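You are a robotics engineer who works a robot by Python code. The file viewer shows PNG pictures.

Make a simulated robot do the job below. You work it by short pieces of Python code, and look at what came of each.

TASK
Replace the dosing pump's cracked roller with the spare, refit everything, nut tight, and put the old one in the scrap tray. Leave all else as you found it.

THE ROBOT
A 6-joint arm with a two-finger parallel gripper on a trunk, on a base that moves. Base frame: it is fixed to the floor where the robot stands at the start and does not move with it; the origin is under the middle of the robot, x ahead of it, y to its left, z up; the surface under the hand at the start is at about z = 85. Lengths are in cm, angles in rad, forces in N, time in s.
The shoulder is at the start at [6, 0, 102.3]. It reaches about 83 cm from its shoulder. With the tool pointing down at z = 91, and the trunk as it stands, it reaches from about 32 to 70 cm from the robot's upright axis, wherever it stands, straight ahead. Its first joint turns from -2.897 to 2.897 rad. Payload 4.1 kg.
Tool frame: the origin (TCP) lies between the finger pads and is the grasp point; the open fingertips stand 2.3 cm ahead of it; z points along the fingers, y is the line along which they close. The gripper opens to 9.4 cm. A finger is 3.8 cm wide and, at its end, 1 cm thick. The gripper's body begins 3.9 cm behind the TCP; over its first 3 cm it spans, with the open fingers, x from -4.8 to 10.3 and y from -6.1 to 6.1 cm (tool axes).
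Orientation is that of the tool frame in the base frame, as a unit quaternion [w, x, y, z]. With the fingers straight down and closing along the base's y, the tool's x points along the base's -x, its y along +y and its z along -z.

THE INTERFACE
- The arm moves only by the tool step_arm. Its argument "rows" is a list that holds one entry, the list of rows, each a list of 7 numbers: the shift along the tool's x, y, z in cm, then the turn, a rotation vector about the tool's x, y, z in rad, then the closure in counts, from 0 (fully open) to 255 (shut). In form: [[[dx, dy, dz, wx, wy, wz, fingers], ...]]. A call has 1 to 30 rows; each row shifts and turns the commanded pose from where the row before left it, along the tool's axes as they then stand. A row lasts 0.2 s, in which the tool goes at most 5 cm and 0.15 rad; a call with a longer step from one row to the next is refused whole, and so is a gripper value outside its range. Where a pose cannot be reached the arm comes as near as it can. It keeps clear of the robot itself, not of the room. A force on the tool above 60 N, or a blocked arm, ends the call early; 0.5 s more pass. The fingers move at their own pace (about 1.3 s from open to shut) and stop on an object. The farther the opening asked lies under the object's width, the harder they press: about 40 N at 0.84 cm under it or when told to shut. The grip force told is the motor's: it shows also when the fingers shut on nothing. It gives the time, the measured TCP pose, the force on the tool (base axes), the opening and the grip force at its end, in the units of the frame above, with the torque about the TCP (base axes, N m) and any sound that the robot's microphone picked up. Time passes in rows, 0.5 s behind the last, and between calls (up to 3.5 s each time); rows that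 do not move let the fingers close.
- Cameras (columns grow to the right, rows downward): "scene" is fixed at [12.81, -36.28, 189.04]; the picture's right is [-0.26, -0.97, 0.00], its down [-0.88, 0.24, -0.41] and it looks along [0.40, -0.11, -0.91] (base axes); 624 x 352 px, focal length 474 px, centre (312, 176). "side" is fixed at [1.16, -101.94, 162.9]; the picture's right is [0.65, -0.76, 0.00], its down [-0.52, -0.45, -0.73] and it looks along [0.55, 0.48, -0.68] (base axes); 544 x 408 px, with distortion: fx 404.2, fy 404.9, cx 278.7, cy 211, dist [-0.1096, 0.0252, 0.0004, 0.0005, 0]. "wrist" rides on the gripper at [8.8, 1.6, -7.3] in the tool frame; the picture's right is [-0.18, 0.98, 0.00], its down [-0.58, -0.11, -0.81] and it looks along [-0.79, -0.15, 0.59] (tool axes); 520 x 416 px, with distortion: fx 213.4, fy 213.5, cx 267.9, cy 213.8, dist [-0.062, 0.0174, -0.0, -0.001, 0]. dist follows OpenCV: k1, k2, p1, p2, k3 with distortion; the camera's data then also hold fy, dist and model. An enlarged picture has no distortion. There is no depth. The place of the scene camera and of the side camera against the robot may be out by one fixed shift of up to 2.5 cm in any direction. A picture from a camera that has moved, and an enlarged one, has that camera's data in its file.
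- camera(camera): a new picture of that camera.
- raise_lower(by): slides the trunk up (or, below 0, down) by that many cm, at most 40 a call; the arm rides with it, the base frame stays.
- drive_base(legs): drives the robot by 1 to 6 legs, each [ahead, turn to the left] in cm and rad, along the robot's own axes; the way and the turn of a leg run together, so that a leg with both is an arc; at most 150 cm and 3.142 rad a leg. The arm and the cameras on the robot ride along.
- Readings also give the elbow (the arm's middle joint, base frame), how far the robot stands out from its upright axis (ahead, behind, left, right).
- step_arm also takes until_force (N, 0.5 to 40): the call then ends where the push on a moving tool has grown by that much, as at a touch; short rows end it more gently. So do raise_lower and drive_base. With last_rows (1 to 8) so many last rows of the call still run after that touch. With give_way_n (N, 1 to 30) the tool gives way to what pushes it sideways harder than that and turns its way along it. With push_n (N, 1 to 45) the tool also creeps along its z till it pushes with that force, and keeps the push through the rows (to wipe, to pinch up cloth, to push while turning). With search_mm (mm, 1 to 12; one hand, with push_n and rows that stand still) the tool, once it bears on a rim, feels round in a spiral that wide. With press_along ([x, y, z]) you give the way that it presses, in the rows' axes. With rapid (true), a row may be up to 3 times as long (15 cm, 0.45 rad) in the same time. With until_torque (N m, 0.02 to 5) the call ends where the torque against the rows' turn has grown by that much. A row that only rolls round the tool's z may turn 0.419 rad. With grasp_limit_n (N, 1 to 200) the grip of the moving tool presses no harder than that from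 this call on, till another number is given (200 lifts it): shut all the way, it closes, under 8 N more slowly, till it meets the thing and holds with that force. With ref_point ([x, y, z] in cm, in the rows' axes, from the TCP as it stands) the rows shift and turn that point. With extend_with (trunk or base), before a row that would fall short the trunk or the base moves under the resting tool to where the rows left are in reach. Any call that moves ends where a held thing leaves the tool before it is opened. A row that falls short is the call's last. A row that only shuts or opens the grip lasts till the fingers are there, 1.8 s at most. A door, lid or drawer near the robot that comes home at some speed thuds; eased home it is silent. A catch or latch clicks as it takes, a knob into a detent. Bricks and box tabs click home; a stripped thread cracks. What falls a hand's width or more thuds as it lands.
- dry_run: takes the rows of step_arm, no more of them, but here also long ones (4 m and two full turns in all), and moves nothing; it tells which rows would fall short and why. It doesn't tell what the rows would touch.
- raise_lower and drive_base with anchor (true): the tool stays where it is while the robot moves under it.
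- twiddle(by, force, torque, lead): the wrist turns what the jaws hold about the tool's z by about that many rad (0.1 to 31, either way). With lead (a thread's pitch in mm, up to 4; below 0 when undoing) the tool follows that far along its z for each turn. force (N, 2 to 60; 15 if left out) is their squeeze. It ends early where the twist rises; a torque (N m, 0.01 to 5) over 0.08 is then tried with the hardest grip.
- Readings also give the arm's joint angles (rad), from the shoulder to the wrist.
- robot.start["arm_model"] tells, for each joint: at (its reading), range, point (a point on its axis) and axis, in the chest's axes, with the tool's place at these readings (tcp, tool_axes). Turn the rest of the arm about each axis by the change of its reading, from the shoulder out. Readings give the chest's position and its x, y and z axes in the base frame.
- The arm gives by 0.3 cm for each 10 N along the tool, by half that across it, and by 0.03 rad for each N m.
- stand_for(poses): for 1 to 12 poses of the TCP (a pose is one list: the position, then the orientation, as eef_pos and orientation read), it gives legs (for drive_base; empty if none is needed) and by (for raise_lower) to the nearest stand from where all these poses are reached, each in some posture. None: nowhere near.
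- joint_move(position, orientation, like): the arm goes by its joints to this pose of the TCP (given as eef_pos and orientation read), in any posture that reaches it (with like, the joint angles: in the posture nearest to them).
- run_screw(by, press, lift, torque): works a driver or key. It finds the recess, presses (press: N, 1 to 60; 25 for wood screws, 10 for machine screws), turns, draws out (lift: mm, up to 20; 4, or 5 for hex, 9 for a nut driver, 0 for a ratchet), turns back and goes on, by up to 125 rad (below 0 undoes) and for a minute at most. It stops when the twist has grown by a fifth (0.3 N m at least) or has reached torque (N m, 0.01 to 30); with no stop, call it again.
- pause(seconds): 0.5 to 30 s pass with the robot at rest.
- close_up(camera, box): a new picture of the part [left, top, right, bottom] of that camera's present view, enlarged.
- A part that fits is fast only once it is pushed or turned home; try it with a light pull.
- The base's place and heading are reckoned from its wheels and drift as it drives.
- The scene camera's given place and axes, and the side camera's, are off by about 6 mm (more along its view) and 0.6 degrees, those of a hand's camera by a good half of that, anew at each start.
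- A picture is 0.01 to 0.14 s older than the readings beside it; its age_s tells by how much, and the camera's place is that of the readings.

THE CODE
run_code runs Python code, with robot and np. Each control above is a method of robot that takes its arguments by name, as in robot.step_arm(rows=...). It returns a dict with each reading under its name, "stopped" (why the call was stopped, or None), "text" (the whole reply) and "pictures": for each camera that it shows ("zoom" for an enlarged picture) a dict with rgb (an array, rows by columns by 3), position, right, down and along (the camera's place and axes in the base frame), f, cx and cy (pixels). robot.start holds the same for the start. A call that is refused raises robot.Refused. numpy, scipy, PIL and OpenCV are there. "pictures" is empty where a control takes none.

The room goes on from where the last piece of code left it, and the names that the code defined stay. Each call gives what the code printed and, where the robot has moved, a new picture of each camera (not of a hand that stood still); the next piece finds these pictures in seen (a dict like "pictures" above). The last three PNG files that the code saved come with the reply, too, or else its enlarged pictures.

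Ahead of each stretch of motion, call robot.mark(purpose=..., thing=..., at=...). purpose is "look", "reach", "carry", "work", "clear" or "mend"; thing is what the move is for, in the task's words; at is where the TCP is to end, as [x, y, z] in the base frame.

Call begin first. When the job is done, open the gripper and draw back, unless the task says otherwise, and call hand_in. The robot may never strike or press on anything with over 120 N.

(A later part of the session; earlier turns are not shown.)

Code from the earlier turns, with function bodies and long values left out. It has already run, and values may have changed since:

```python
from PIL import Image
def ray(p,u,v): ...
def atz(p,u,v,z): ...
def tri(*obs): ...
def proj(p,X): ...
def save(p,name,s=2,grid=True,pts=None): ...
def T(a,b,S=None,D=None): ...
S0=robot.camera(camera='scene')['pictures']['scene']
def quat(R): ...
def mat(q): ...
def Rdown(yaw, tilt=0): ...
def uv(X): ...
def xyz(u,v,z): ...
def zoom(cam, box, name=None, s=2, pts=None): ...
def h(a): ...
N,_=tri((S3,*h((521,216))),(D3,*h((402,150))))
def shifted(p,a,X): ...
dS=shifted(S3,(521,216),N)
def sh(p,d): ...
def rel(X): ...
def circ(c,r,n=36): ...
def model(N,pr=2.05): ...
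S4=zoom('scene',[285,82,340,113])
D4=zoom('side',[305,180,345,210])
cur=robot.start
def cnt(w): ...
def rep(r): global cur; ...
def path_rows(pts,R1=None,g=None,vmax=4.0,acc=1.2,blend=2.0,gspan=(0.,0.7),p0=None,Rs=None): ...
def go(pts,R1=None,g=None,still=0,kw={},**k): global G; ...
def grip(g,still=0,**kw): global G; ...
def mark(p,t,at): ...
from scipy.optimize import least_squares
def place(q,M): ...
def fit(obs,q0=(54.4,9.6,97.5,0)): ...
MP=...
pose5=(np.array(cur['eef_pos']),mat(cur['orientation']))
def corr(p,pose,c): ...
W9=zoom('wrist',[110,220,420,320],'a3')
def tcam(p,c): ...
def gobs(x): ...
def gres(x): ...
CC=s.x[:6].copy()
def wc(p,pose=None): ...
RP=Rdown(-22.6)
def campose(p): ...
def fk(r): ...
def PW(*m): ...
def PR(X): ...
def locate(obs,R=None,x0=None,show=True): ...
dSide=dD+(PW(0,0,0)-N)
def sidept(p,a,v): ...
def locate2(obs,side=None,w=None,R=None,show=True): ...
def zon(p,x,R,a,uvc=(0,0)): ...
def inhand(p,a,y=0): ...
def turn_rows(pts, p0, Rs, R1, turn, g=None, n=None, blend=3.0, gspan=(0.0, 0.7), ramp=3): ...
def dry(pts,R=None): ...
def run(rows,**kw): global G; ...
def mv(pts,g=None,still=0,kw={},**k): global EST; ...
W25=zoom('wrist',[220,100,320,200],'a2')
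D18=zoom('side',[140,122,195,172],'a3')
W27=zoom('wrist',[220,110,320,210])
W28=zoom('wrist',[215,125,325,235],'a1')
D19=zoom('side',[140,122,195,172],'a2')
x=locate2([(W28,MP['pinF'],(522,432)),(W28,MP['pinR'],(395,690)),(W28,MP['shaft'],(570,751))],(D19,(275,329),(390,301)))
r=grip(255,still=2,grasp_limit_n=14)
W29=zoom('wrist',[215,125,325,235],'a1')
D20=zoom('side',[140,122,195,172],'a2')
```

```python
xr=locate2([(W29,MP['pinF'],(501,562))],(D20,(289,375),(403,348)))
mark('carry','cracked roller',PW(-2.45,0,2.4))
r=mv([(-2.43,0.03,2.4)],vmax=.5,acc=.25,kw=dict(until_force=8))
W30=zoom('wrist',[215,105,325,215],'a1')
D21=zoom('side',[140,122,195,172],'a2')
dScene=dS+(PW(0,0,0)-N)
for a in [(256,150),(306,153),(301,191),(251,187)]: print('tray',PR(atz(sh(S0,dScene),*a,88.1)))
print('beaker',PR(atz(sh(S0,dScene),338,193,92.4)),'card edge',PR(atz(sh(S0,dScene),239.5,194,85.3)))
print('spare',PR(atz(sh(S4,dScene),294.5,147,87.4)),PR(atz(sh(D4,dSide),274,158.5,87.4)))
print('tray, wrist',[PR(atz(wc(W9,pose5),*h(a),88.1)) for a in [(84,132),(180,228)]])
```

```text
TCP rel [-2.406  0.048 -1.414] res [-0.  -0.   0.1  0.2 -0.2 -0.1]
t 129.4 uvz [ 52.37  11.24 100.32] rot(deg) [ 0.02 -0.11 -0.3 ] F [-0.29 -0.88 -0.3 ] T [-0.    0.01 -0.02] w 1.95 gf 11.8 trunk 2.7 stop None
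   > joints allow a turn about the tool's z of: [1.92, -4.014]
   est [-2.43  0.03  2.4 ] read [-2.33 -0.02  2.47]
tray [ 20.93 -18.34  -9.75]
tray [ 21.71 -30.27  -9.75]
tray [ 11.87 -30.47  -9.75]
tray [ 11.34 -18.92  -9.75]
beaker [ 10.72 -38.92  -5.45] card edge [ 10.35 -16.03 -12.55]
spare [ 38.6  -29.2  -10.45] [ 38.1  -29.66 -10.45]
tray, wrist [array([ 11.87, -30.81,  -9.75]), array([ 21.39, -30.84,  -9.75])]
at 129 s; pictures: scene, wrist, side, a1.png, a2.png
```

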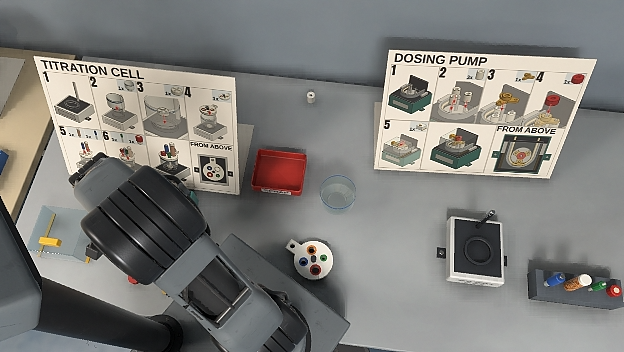

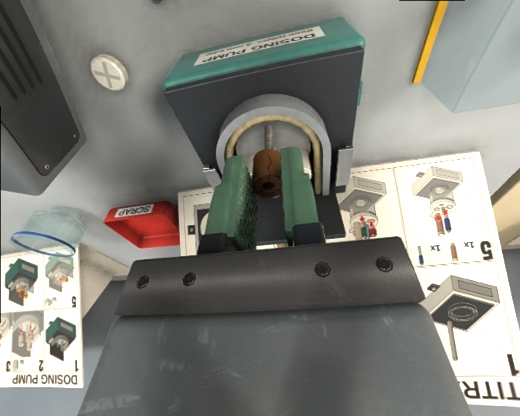

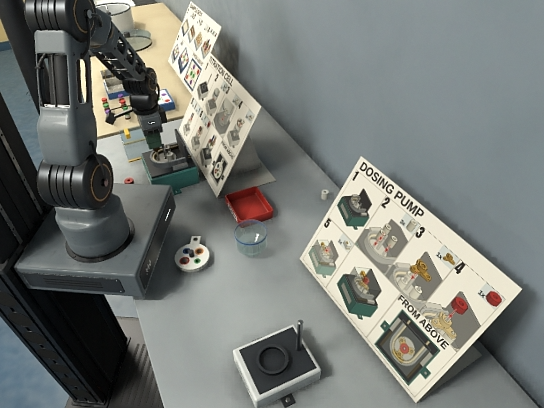

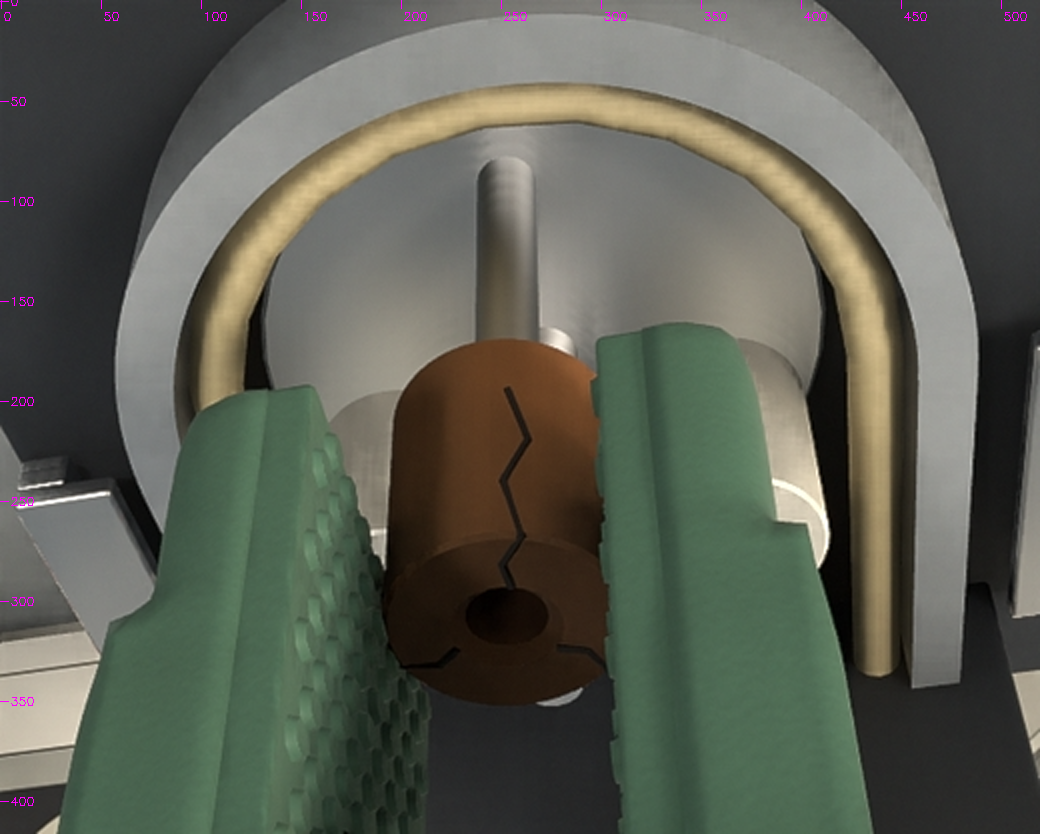

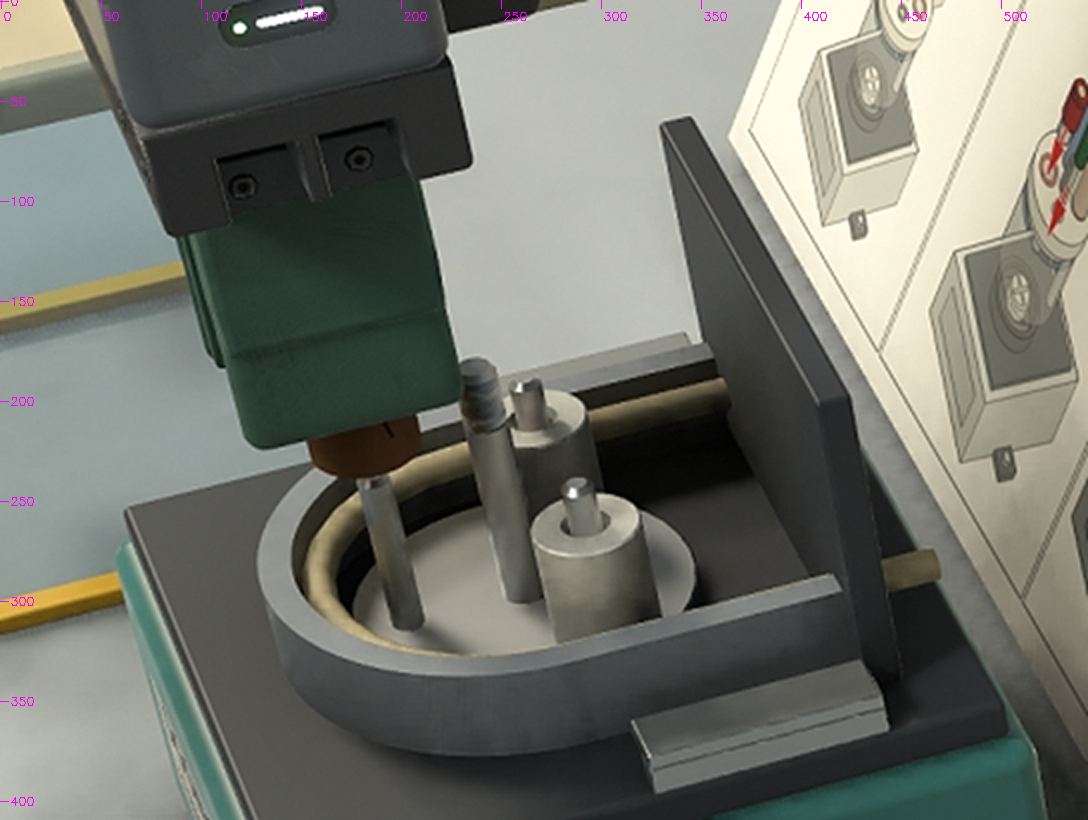

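```python
D21b=zoom('side',[150,138,180,163])
mark('carry','cracked roller',PW(16.5,-26,-8.65))
r=mv([(-2.6,0,5.5),(3,-22,5),(16.5,-26,1),(16.5,-26,-7.7)],blend=6,acc=.8)
r=mv([(16.5,-26,-9.3)],vmax=.15,acc=.15,kw=dict(until_force=3))
W31=zoom('wrist',[140,80,400,290],'a1')
D22=zoom('side',[200,130,340,260],'a2')
```

```text
t 133.0 uvz [ 71.1  -14.88  90.04] rot(deg) [ 0.   0.  -0.3] F [ 1.06  0.32 -0.6 ] T [0.01 0.02 0.  ] w 1.95 gf 12.3 trunk 2.7 stop None
   > joints allow a turn about the tool's z of: [2.793, -3.142]
   est [ 16.5 -26.   -7.7] read [ 16.54 -26.05  -7.81]
t 135.0 uvz [ 71.09 -14.87  89.39] rot(deg) [ 0.02 -0.11 -0.3 ] F [ 0.11 -0.28  1.5 ] T [-0.01 -0.   -0.01] w 1.95 gf 11.7 trunk 2.7 stop stopped in row 8: the force on the tool changed by as much as was asked; the commanded pose now lies on the row's line, as far along as the tool got
   > joints allow a turn about the tool's z of: [2.793, -3.142]
   > stopped in row 8: the force on the tool changed by as much as was asked; the commanded pose now lies on the row's line, as far along as the tool got
   est [ 16.52 -26.03  -8.46] read [ 16.52 -26.03  -8.46]
at 135 s; pictures: scene, wrist, side, a1.png, a2.png
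```

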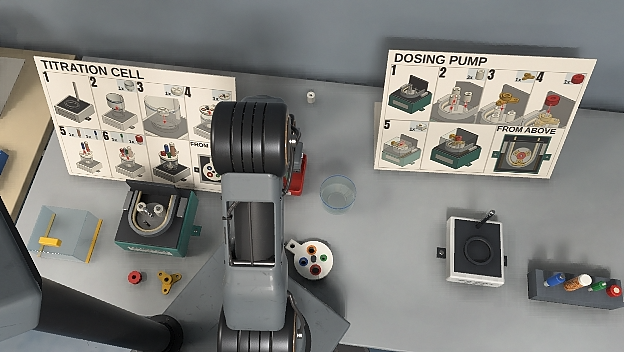

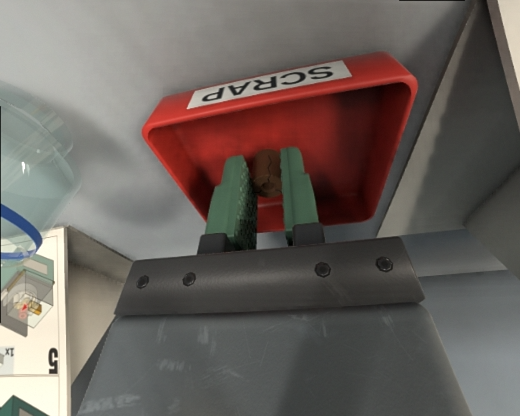

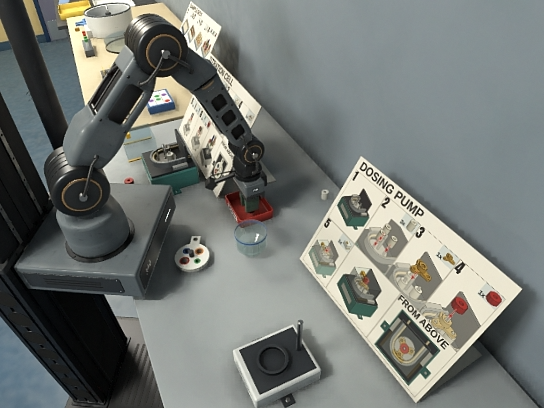

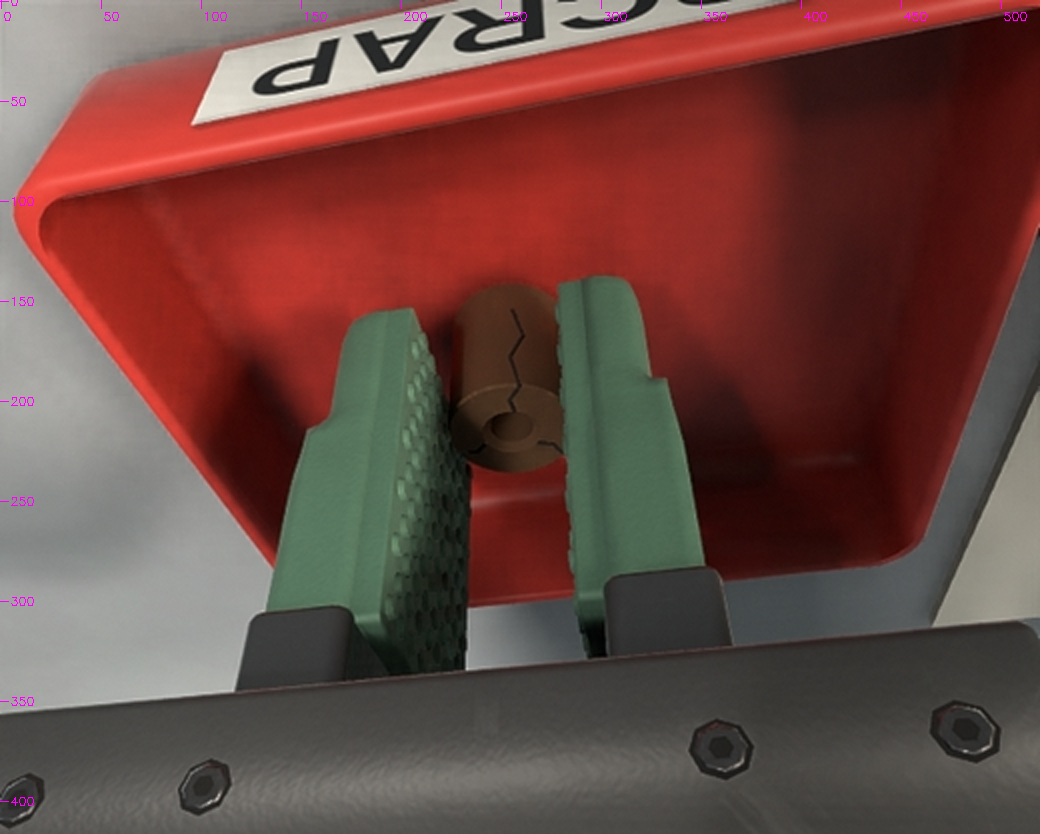

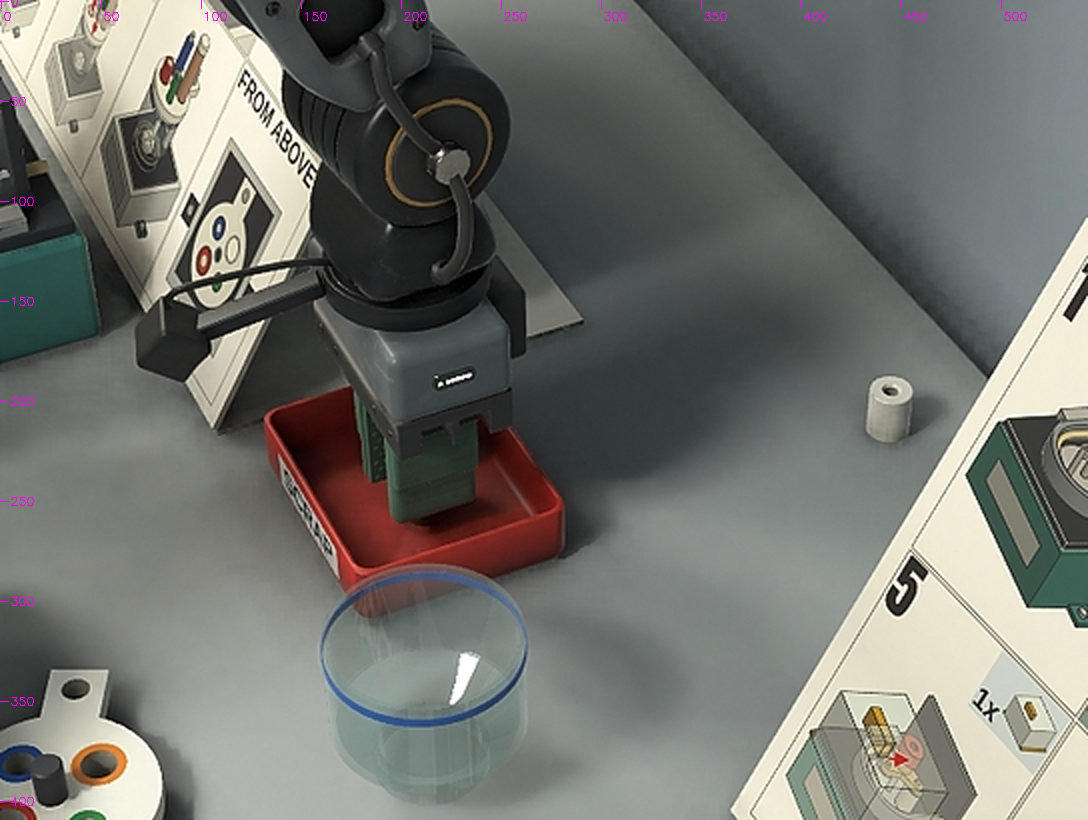

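```python
EST=PW(16.5,-26,-8.45)
mark('clear','cracked roller',PW(16.5,-26,-4))
r=grip(cnt(3.2))
mark('reach','spare roller',PW(38.1,-29.3,-6.3))
r=mv([(16.5,-26,-3.5),(36,-29,-3.5),(38.1,-29.3,-6.3)],g=cnt(3.6),blend=2.3,acc=.8,still=1)
W32=zoom('wrist',[215,95,325,205],'a1')
D23=zoom('side',[295,150,350,210],'a2')
```

```text
t 135.8 uvz [ 71.09 -14.85  89.38] rot(deg) [ 0.02 -0.11 -0.3 ] F [-0.05 -0.13 -0.5 ] T [0.02 0.01 0.01] w 3.22 gf 0.1 trunk 2.7 stop None
   > mean force: [-0.01, 0.02, -0.1]
   > joints allow a turn about the tool's z of: [2.793, -3.142]
t 138.4 uvz [ 92.66 -18.13  91.59] rot(deg) [ 0.02 -0.11 -0.3 ] F [ 0.2  0.3 -0.2] T [ 0.04 -0.03  0.04] w 3.55 gf 0.1 trunk 2.7 stop None
   > joints allow a turn about the tool's z of: [2.967, -2.967]
   est [ 38.1 -29.3  -6.3] read [ 38.11 -29.18  -6.26]
at 138 s; pictures: scene, wrist, side, a1.png, a2.png
```

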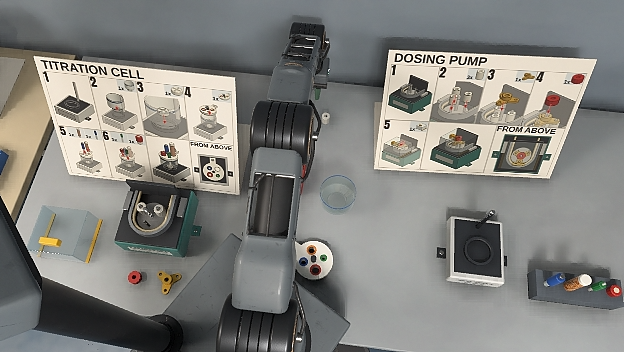

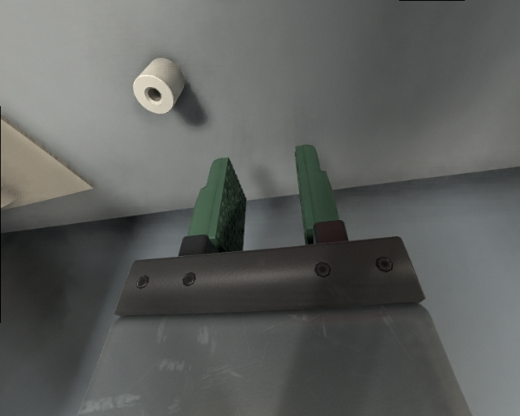

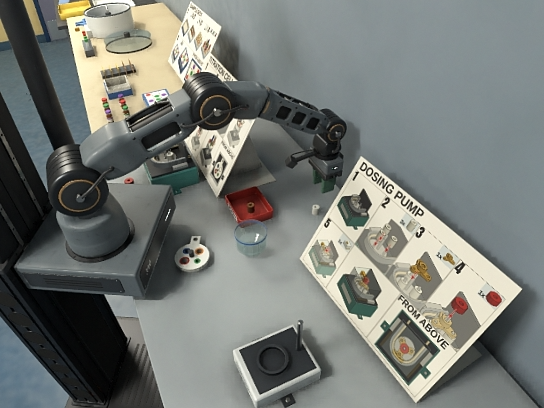

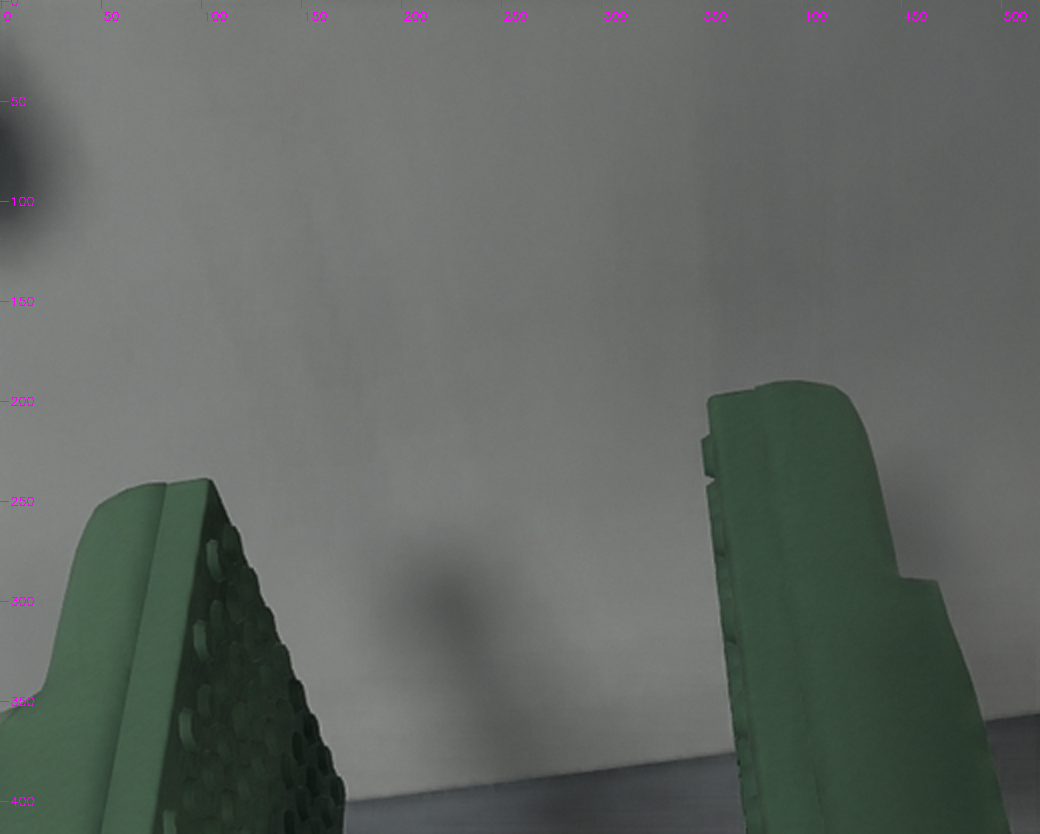

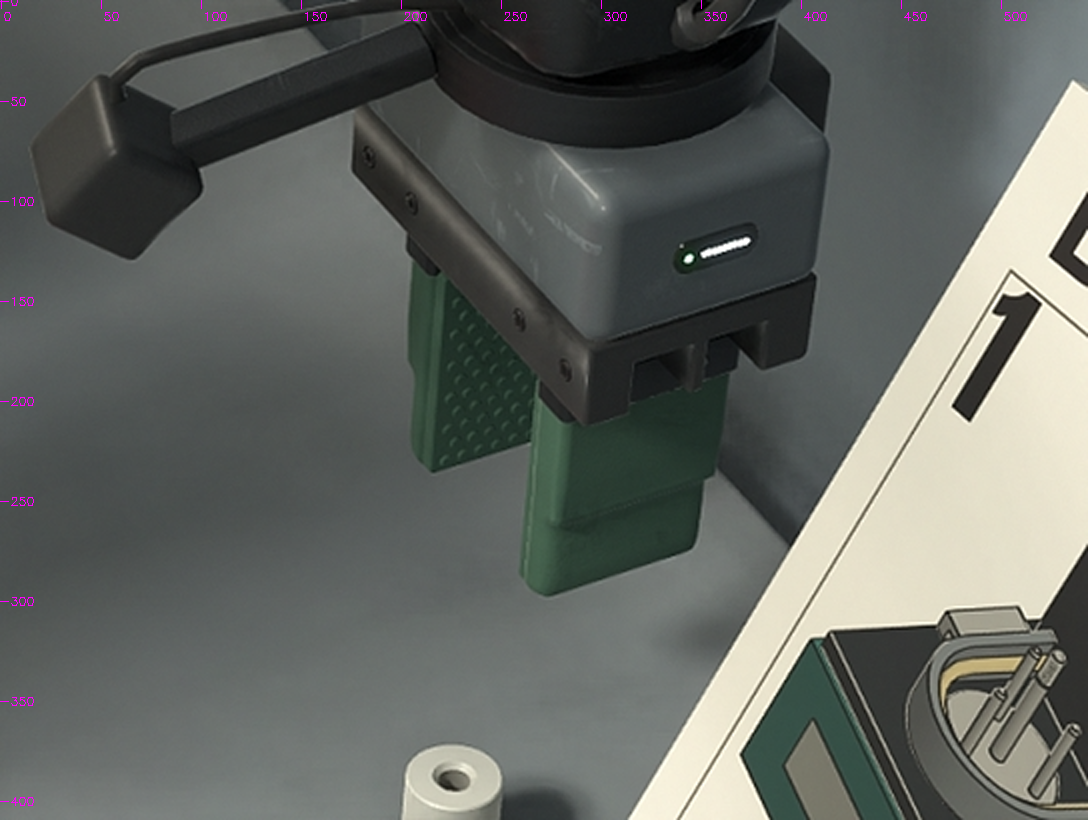

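```python
W33=zoom('wrist',[110,40,210,130],'a1')
D24=zoom('side',[295,190,340,225],'a2')
S7=zoom('scene',[290,80,400,150],'a3')
```

```text
at 138 s; pictures: a1.png, a2.png, a3.png
```

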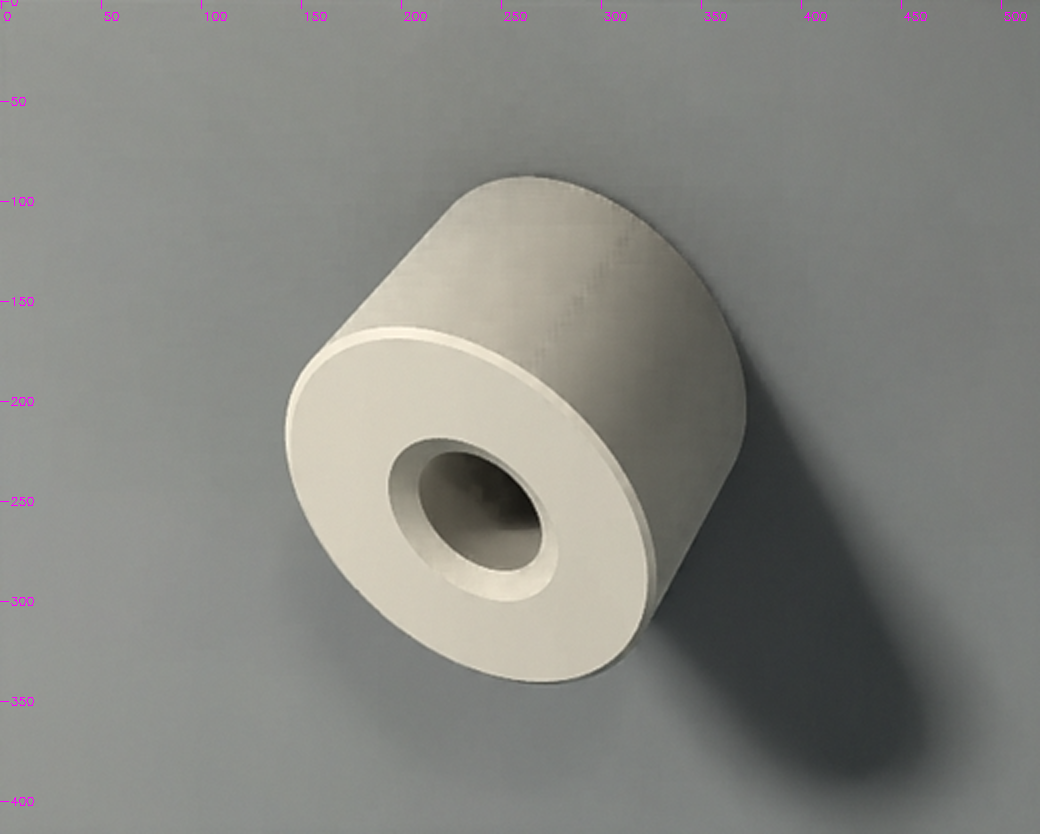

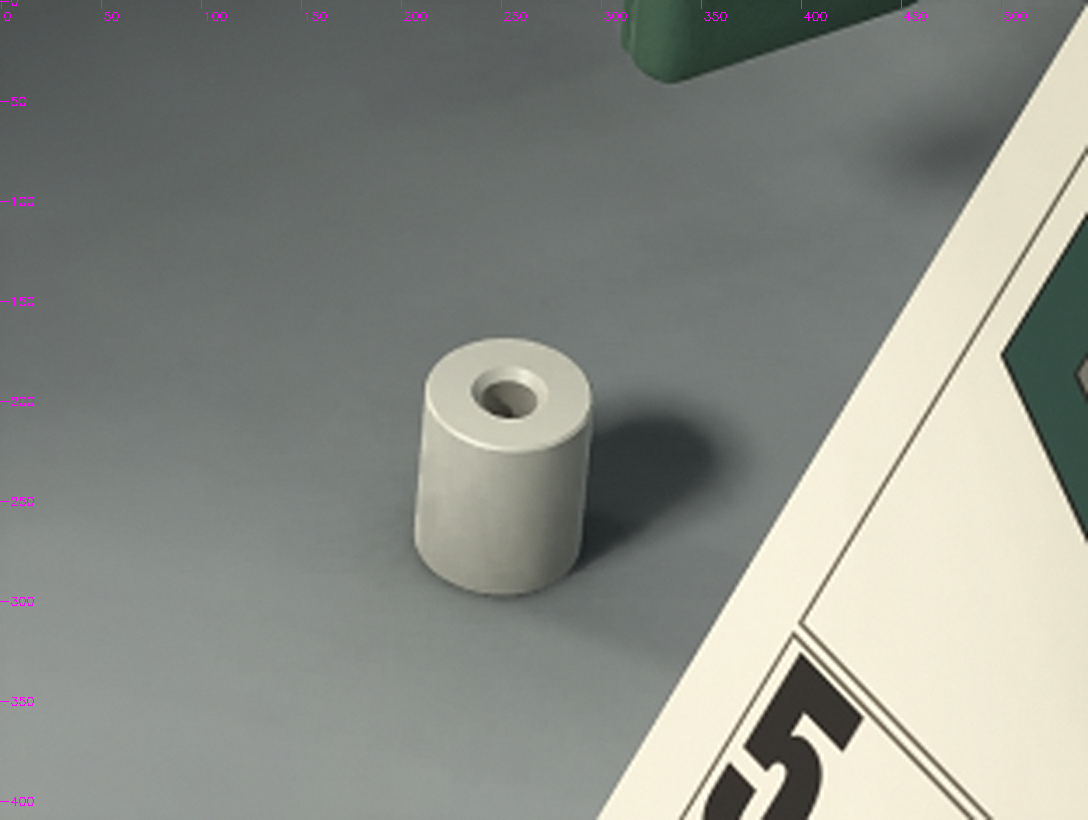

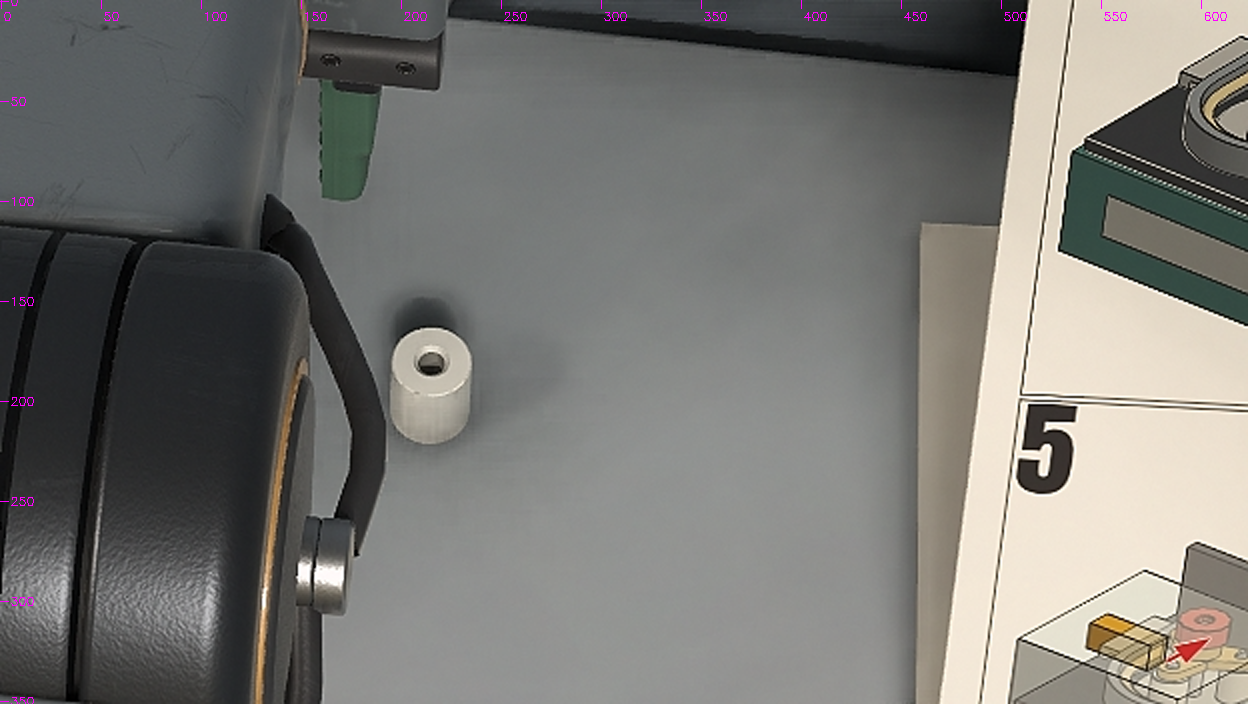

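```python
EST=PW(38.1,-29.22,-6.27)
def ringfit(p,pix,r,x0=(0,0,3)):
    c=tcam(p,CC)
    def f(x):
        out=[]
        for a in pix:
            o,d=ray(c,*h(a)); X=o+d*(x[2]-o[2])/d[2]; out.append(np.hypot(X[0]-x[0],X[1]-x[1])-r)
        return out
    s=least_squares(f,x0); return s.x.round(3),np.round(s.fun,3)
print(ringfit(W33,[(285,430),(400,326),(657,585),(545,685),(350,574),(560,392)],.99,(5,-3,4)))
sp=PR(atz(wc(W33,(EST,RP)),*h((473,519)),87.4))
print(sp,PR(atz(sh(S7,dScene),*h((432,360)),87.4)),PR(atz(sh(D24,dSide),*h((509,392)),87.4)))
print('old roller in hand',ringfit(W30,[(386,620),(505,538),(510,705),(420,682),(590,682),(420,563),(590,566)],.99,(0,0,1.5)))
assert np.linalg.norm(sp[:2]-[33,-33])<2
mark('reach','spare roller',PW(sp[0]-.22,sp[1],-7.2))
r=mv([(sp[0]-.22,sp[1],-6.4),(sp[0]-.22,sp[1],-7.2)],acc=.6,still=1)
W34=zoom('wrist',[215,105,325,215],'a1')
D25=zoom('side',[285,170,345,225],'a2')
```

```text
(array([ 8.801,  2.693, -7.3  ]), array([0., 0., 0., 0., 0., 0.]))
[ 33.   -34.34 -10.45] [ 32.99 -33.69 -10.45] [ 32.44 -34.1  -10.45]
old roller in hand (array([-0.478, -0.07 ,  1.797]), array([-0.01 ,  0.013, -0.008,  0.004,  0.012,  0.005, -0.017]))
t 140.3 uvz [ 87.25 -23.41  90.6 ] rot(deg) [ 0.04 -0.22 -0.3 ] F [-0.09 -0.58  0.  ] T [-0.03 -0.07 -0.01] w 3.55 gf 0.1 trunk 2.7 stop None
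   > joints allow a turn about the tool's z of: [2.967, -2.793]
   est [ 32.78 -34.34  -7.2 ] read [ 32.73 -34.49  -7.25]
at 140 s; pictures: scene, wrist, side, a1.png, a2.png
```

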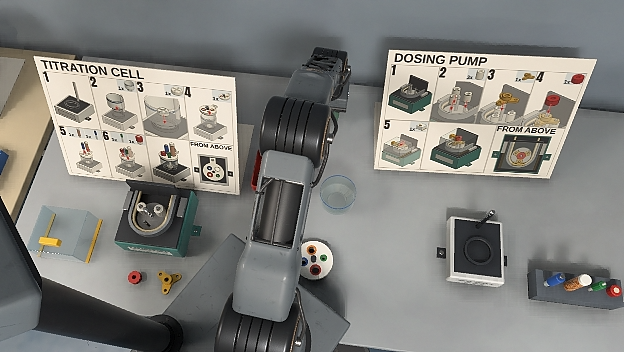

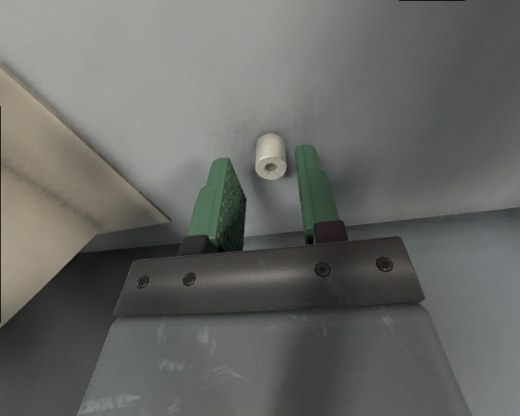

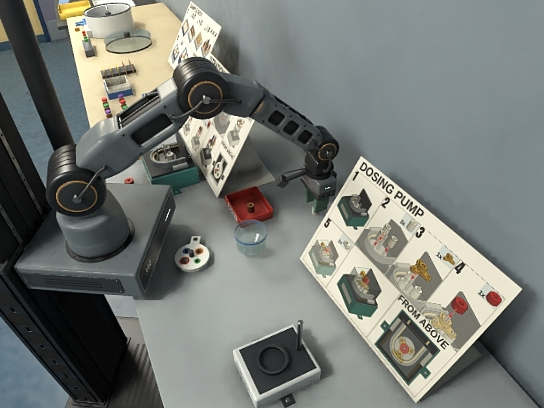

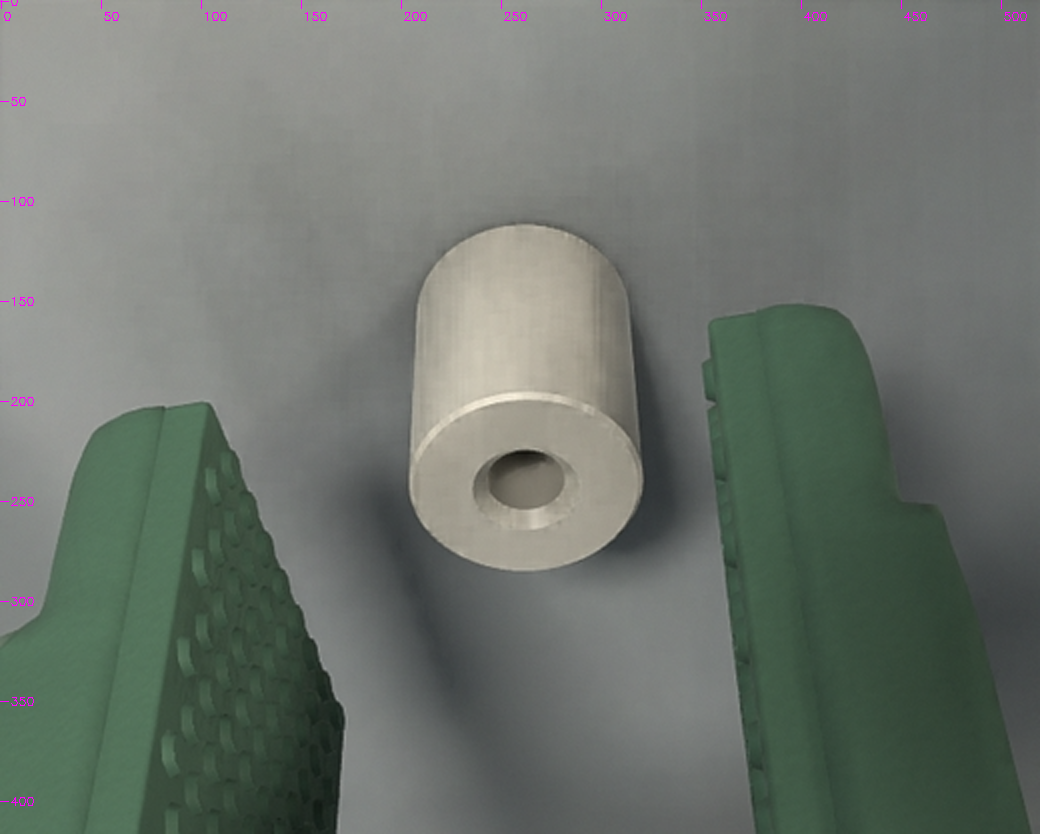

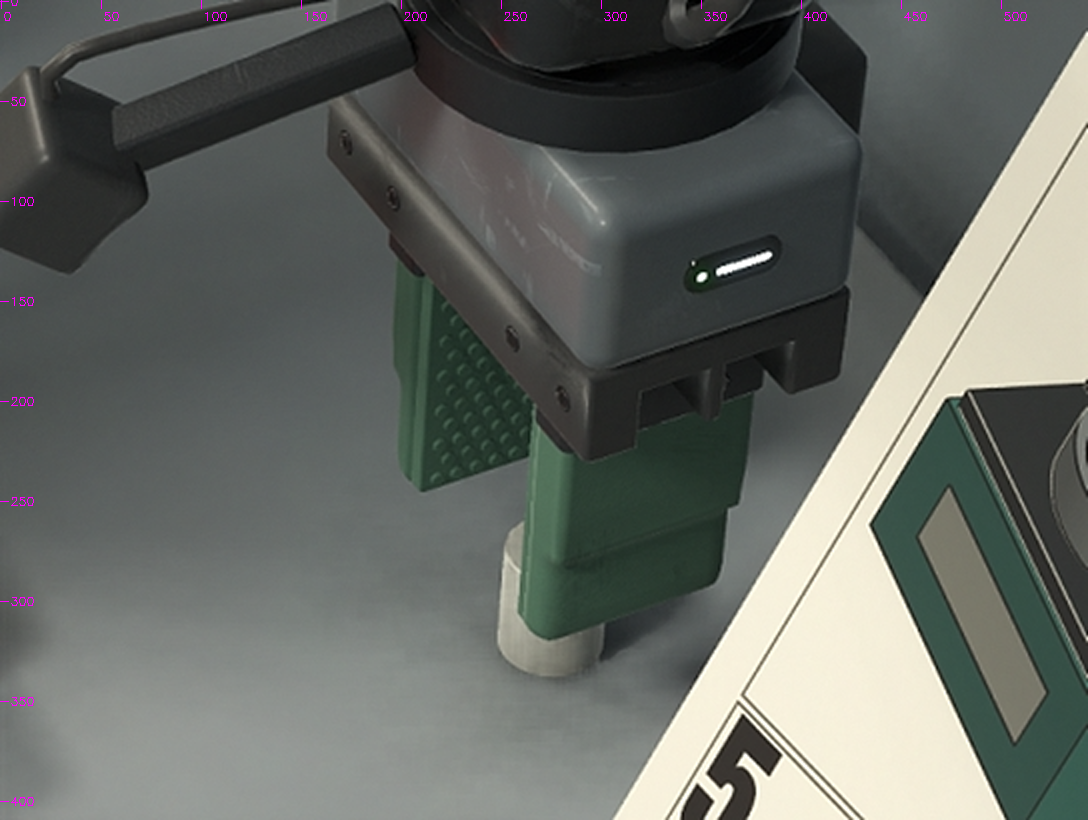

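```python
def bywidth(p,c,l,r_,rad=1.0):
    cam=tcam(p,CC); o,d=ray(cam,*h(c)); dl=ray(cam,*h(l))[1]; dr=ray(cam,*h(r_))[1]
    al=np.arctan2(dl[1],-dl[0]); ar=np.arctan2(dr[1],-dr[0]); D=rad/np.sin(abs(ar-al)/2)
    return (o+d*D/np.hypot(d[0],d[1])).round(3)
print('old, known (-0.315,0.114,3.0):',bywidth(W28,(522,357),(405,352),(640,345)))
print('spare',bywidth(W34,(526,488),(409,484),(643,478)))
X,rr=tri((wc(W33,(PW(38.1,-29.2,-6.27),RP)),*h((473,519))),(wc(W34,(PW(32.74,-34.47,-7.24),RP)),*h((526,488)))); print(PR(X),rr)
o,d=ray(tcam(W34,CC),*h((526,488))); print(o+d*(3.21-o[2])/d[2])
```

```text
old, known (-0.315,0.114,3.0): [-0.271  0.126  2.946]
spare [-0.153  0.183  3.081]
[ 32.99 -34.31 -10.43] [0.0, 0.0]
[-0.266  0.164  3.21 ]
at 140 s; pictures: none, as the robot has not moved
```

```python
mark('reach','spare roller',PW(32.8,-34.28,-8.8))
r=mv([(32.8,-34.27,-8.8)],g=cnt(2.8),vmax=.6,acc=.3)
W35=zoom('wrist',[215,105,325,215],'a1')
im=W35['rgb'].astype(int); print(im[250,252],im[300,215],im[300,290])
assert im[230,252].sum()>400
r=grip(255,still=1,grasp_limit_n=16)
W36=zoom('wrist',[215,105,325,215],'a2')
```

```text
t 141.3 uvz [ 87.48 -23.26  88.99] rot(deg) [ 0.02 -0.11 -0.3 ] F [ 0.3  -0.74  0.4 ] T [-0.04  0.02  0.04] w 2.96 gf 0.1 trunk 2.7 stop None
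   > joints allow a turn about the tool's z of: [2.967, -2.793]
   est [ 32.8  -34.27  -8.8 ] read [ 32.96 -34.33  -8.86]
[178 173 157] [147 143 128] [141 137 124]
t 142.7 uvz [ 87.44 -23.29  88.96] rot(deg) [ 0.02 -0.11 -0.3 ] F [0.57 0.99 1.6 ] T [0.03 0.   0.  ] w 1.91 gf 14.4 trunk 2.7 stop None
   > mean force: [0.08, 0.12, 0.01]
   > joints allow a turn about the tool's z of: [2.967, -2.793]
at 143 s; pictures: scene, wrist, side, a1.png, a2.png
```

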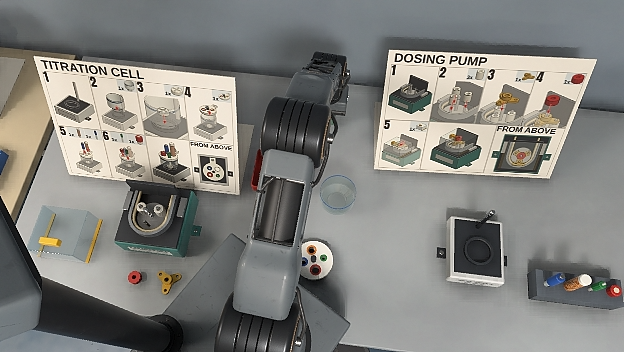

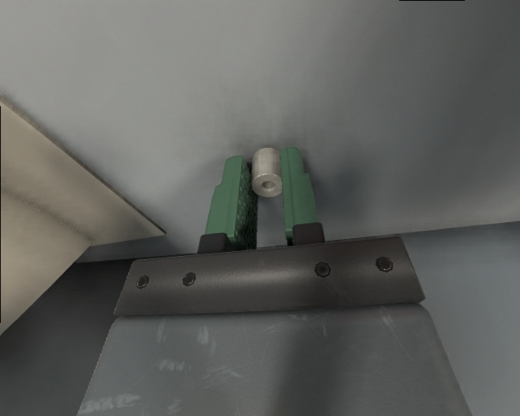

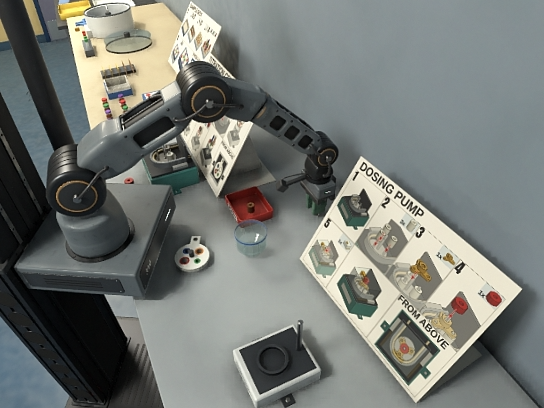

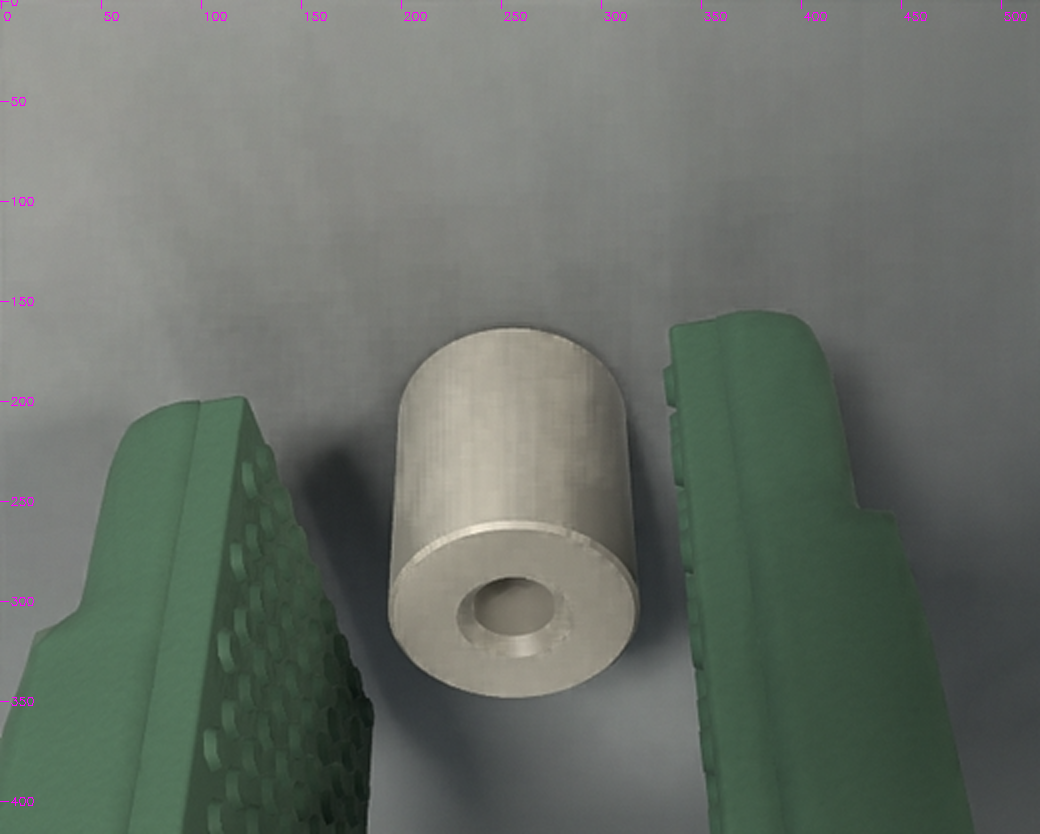

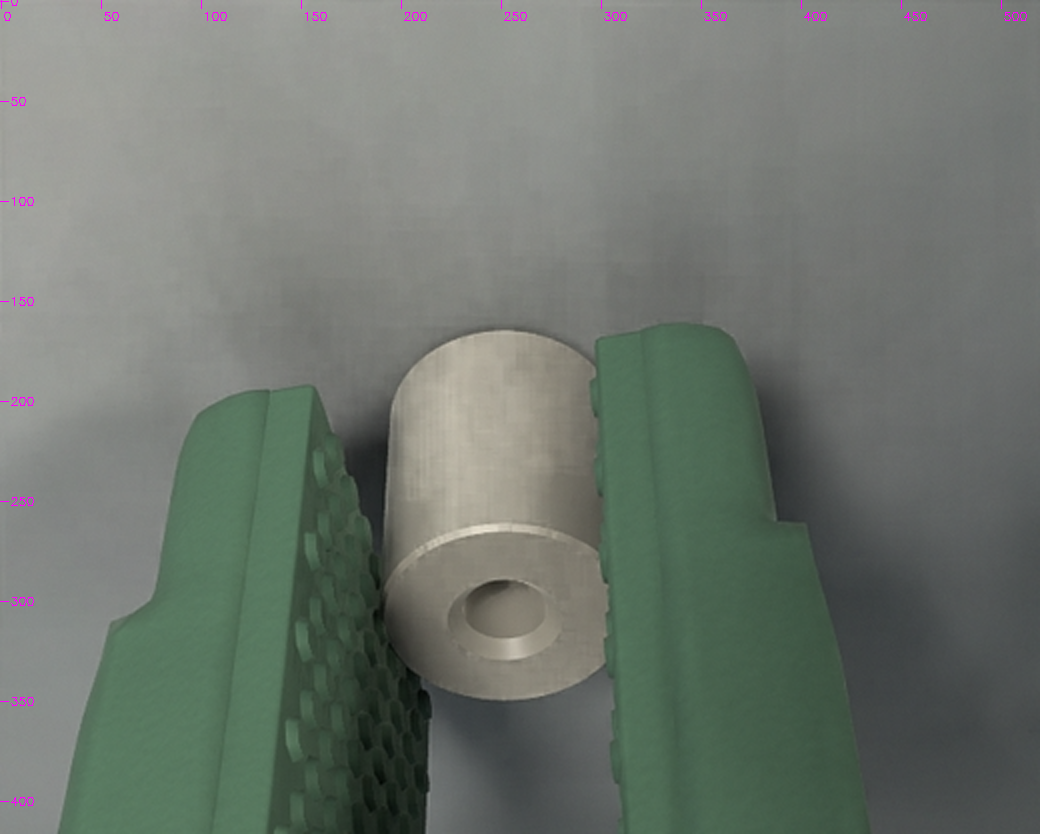

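```python
EST=PW(32.86,-34.3,-8.82)
mark('carry','spare roller',PW(-2.35,0,-1.4))
r=mv([(32.86,-34.3,-2),(16.5,-28,2),(3,-22,5),(-2.5,0,5.5),(-2.35,0,2.5)],blend=6,acc=.7,still=1)
W37=zoom('wrist',[215,105,325,215],'a1')
D26=zoom('side',[140,122,195,172],'a2')
D26b=zoom('side',[150,138,180,163])
Image.fromarray(np.hstack([D21b['rgb'],D26b['rgb']])).save('a3.png')
```

```text
t 147.3 uvz [ 52.44  11.18 100.39] rot(deg) [ 0.02 -0.11 -0.3 ] F [0.28 0.11 0.8 ] T [-0.03 -0.03  0.02] w 1.91 gf 14.7 trunk 2.7 stop None
   > joints allow a turn about the tool's z of: [1.92, -4.014]
   est [-2.35  0.    2.5 ] read [-2.26 -0.08  2.54]
at 147 s; pictures: scene, wrist, side, a1.png, a2.png, a3.png
```

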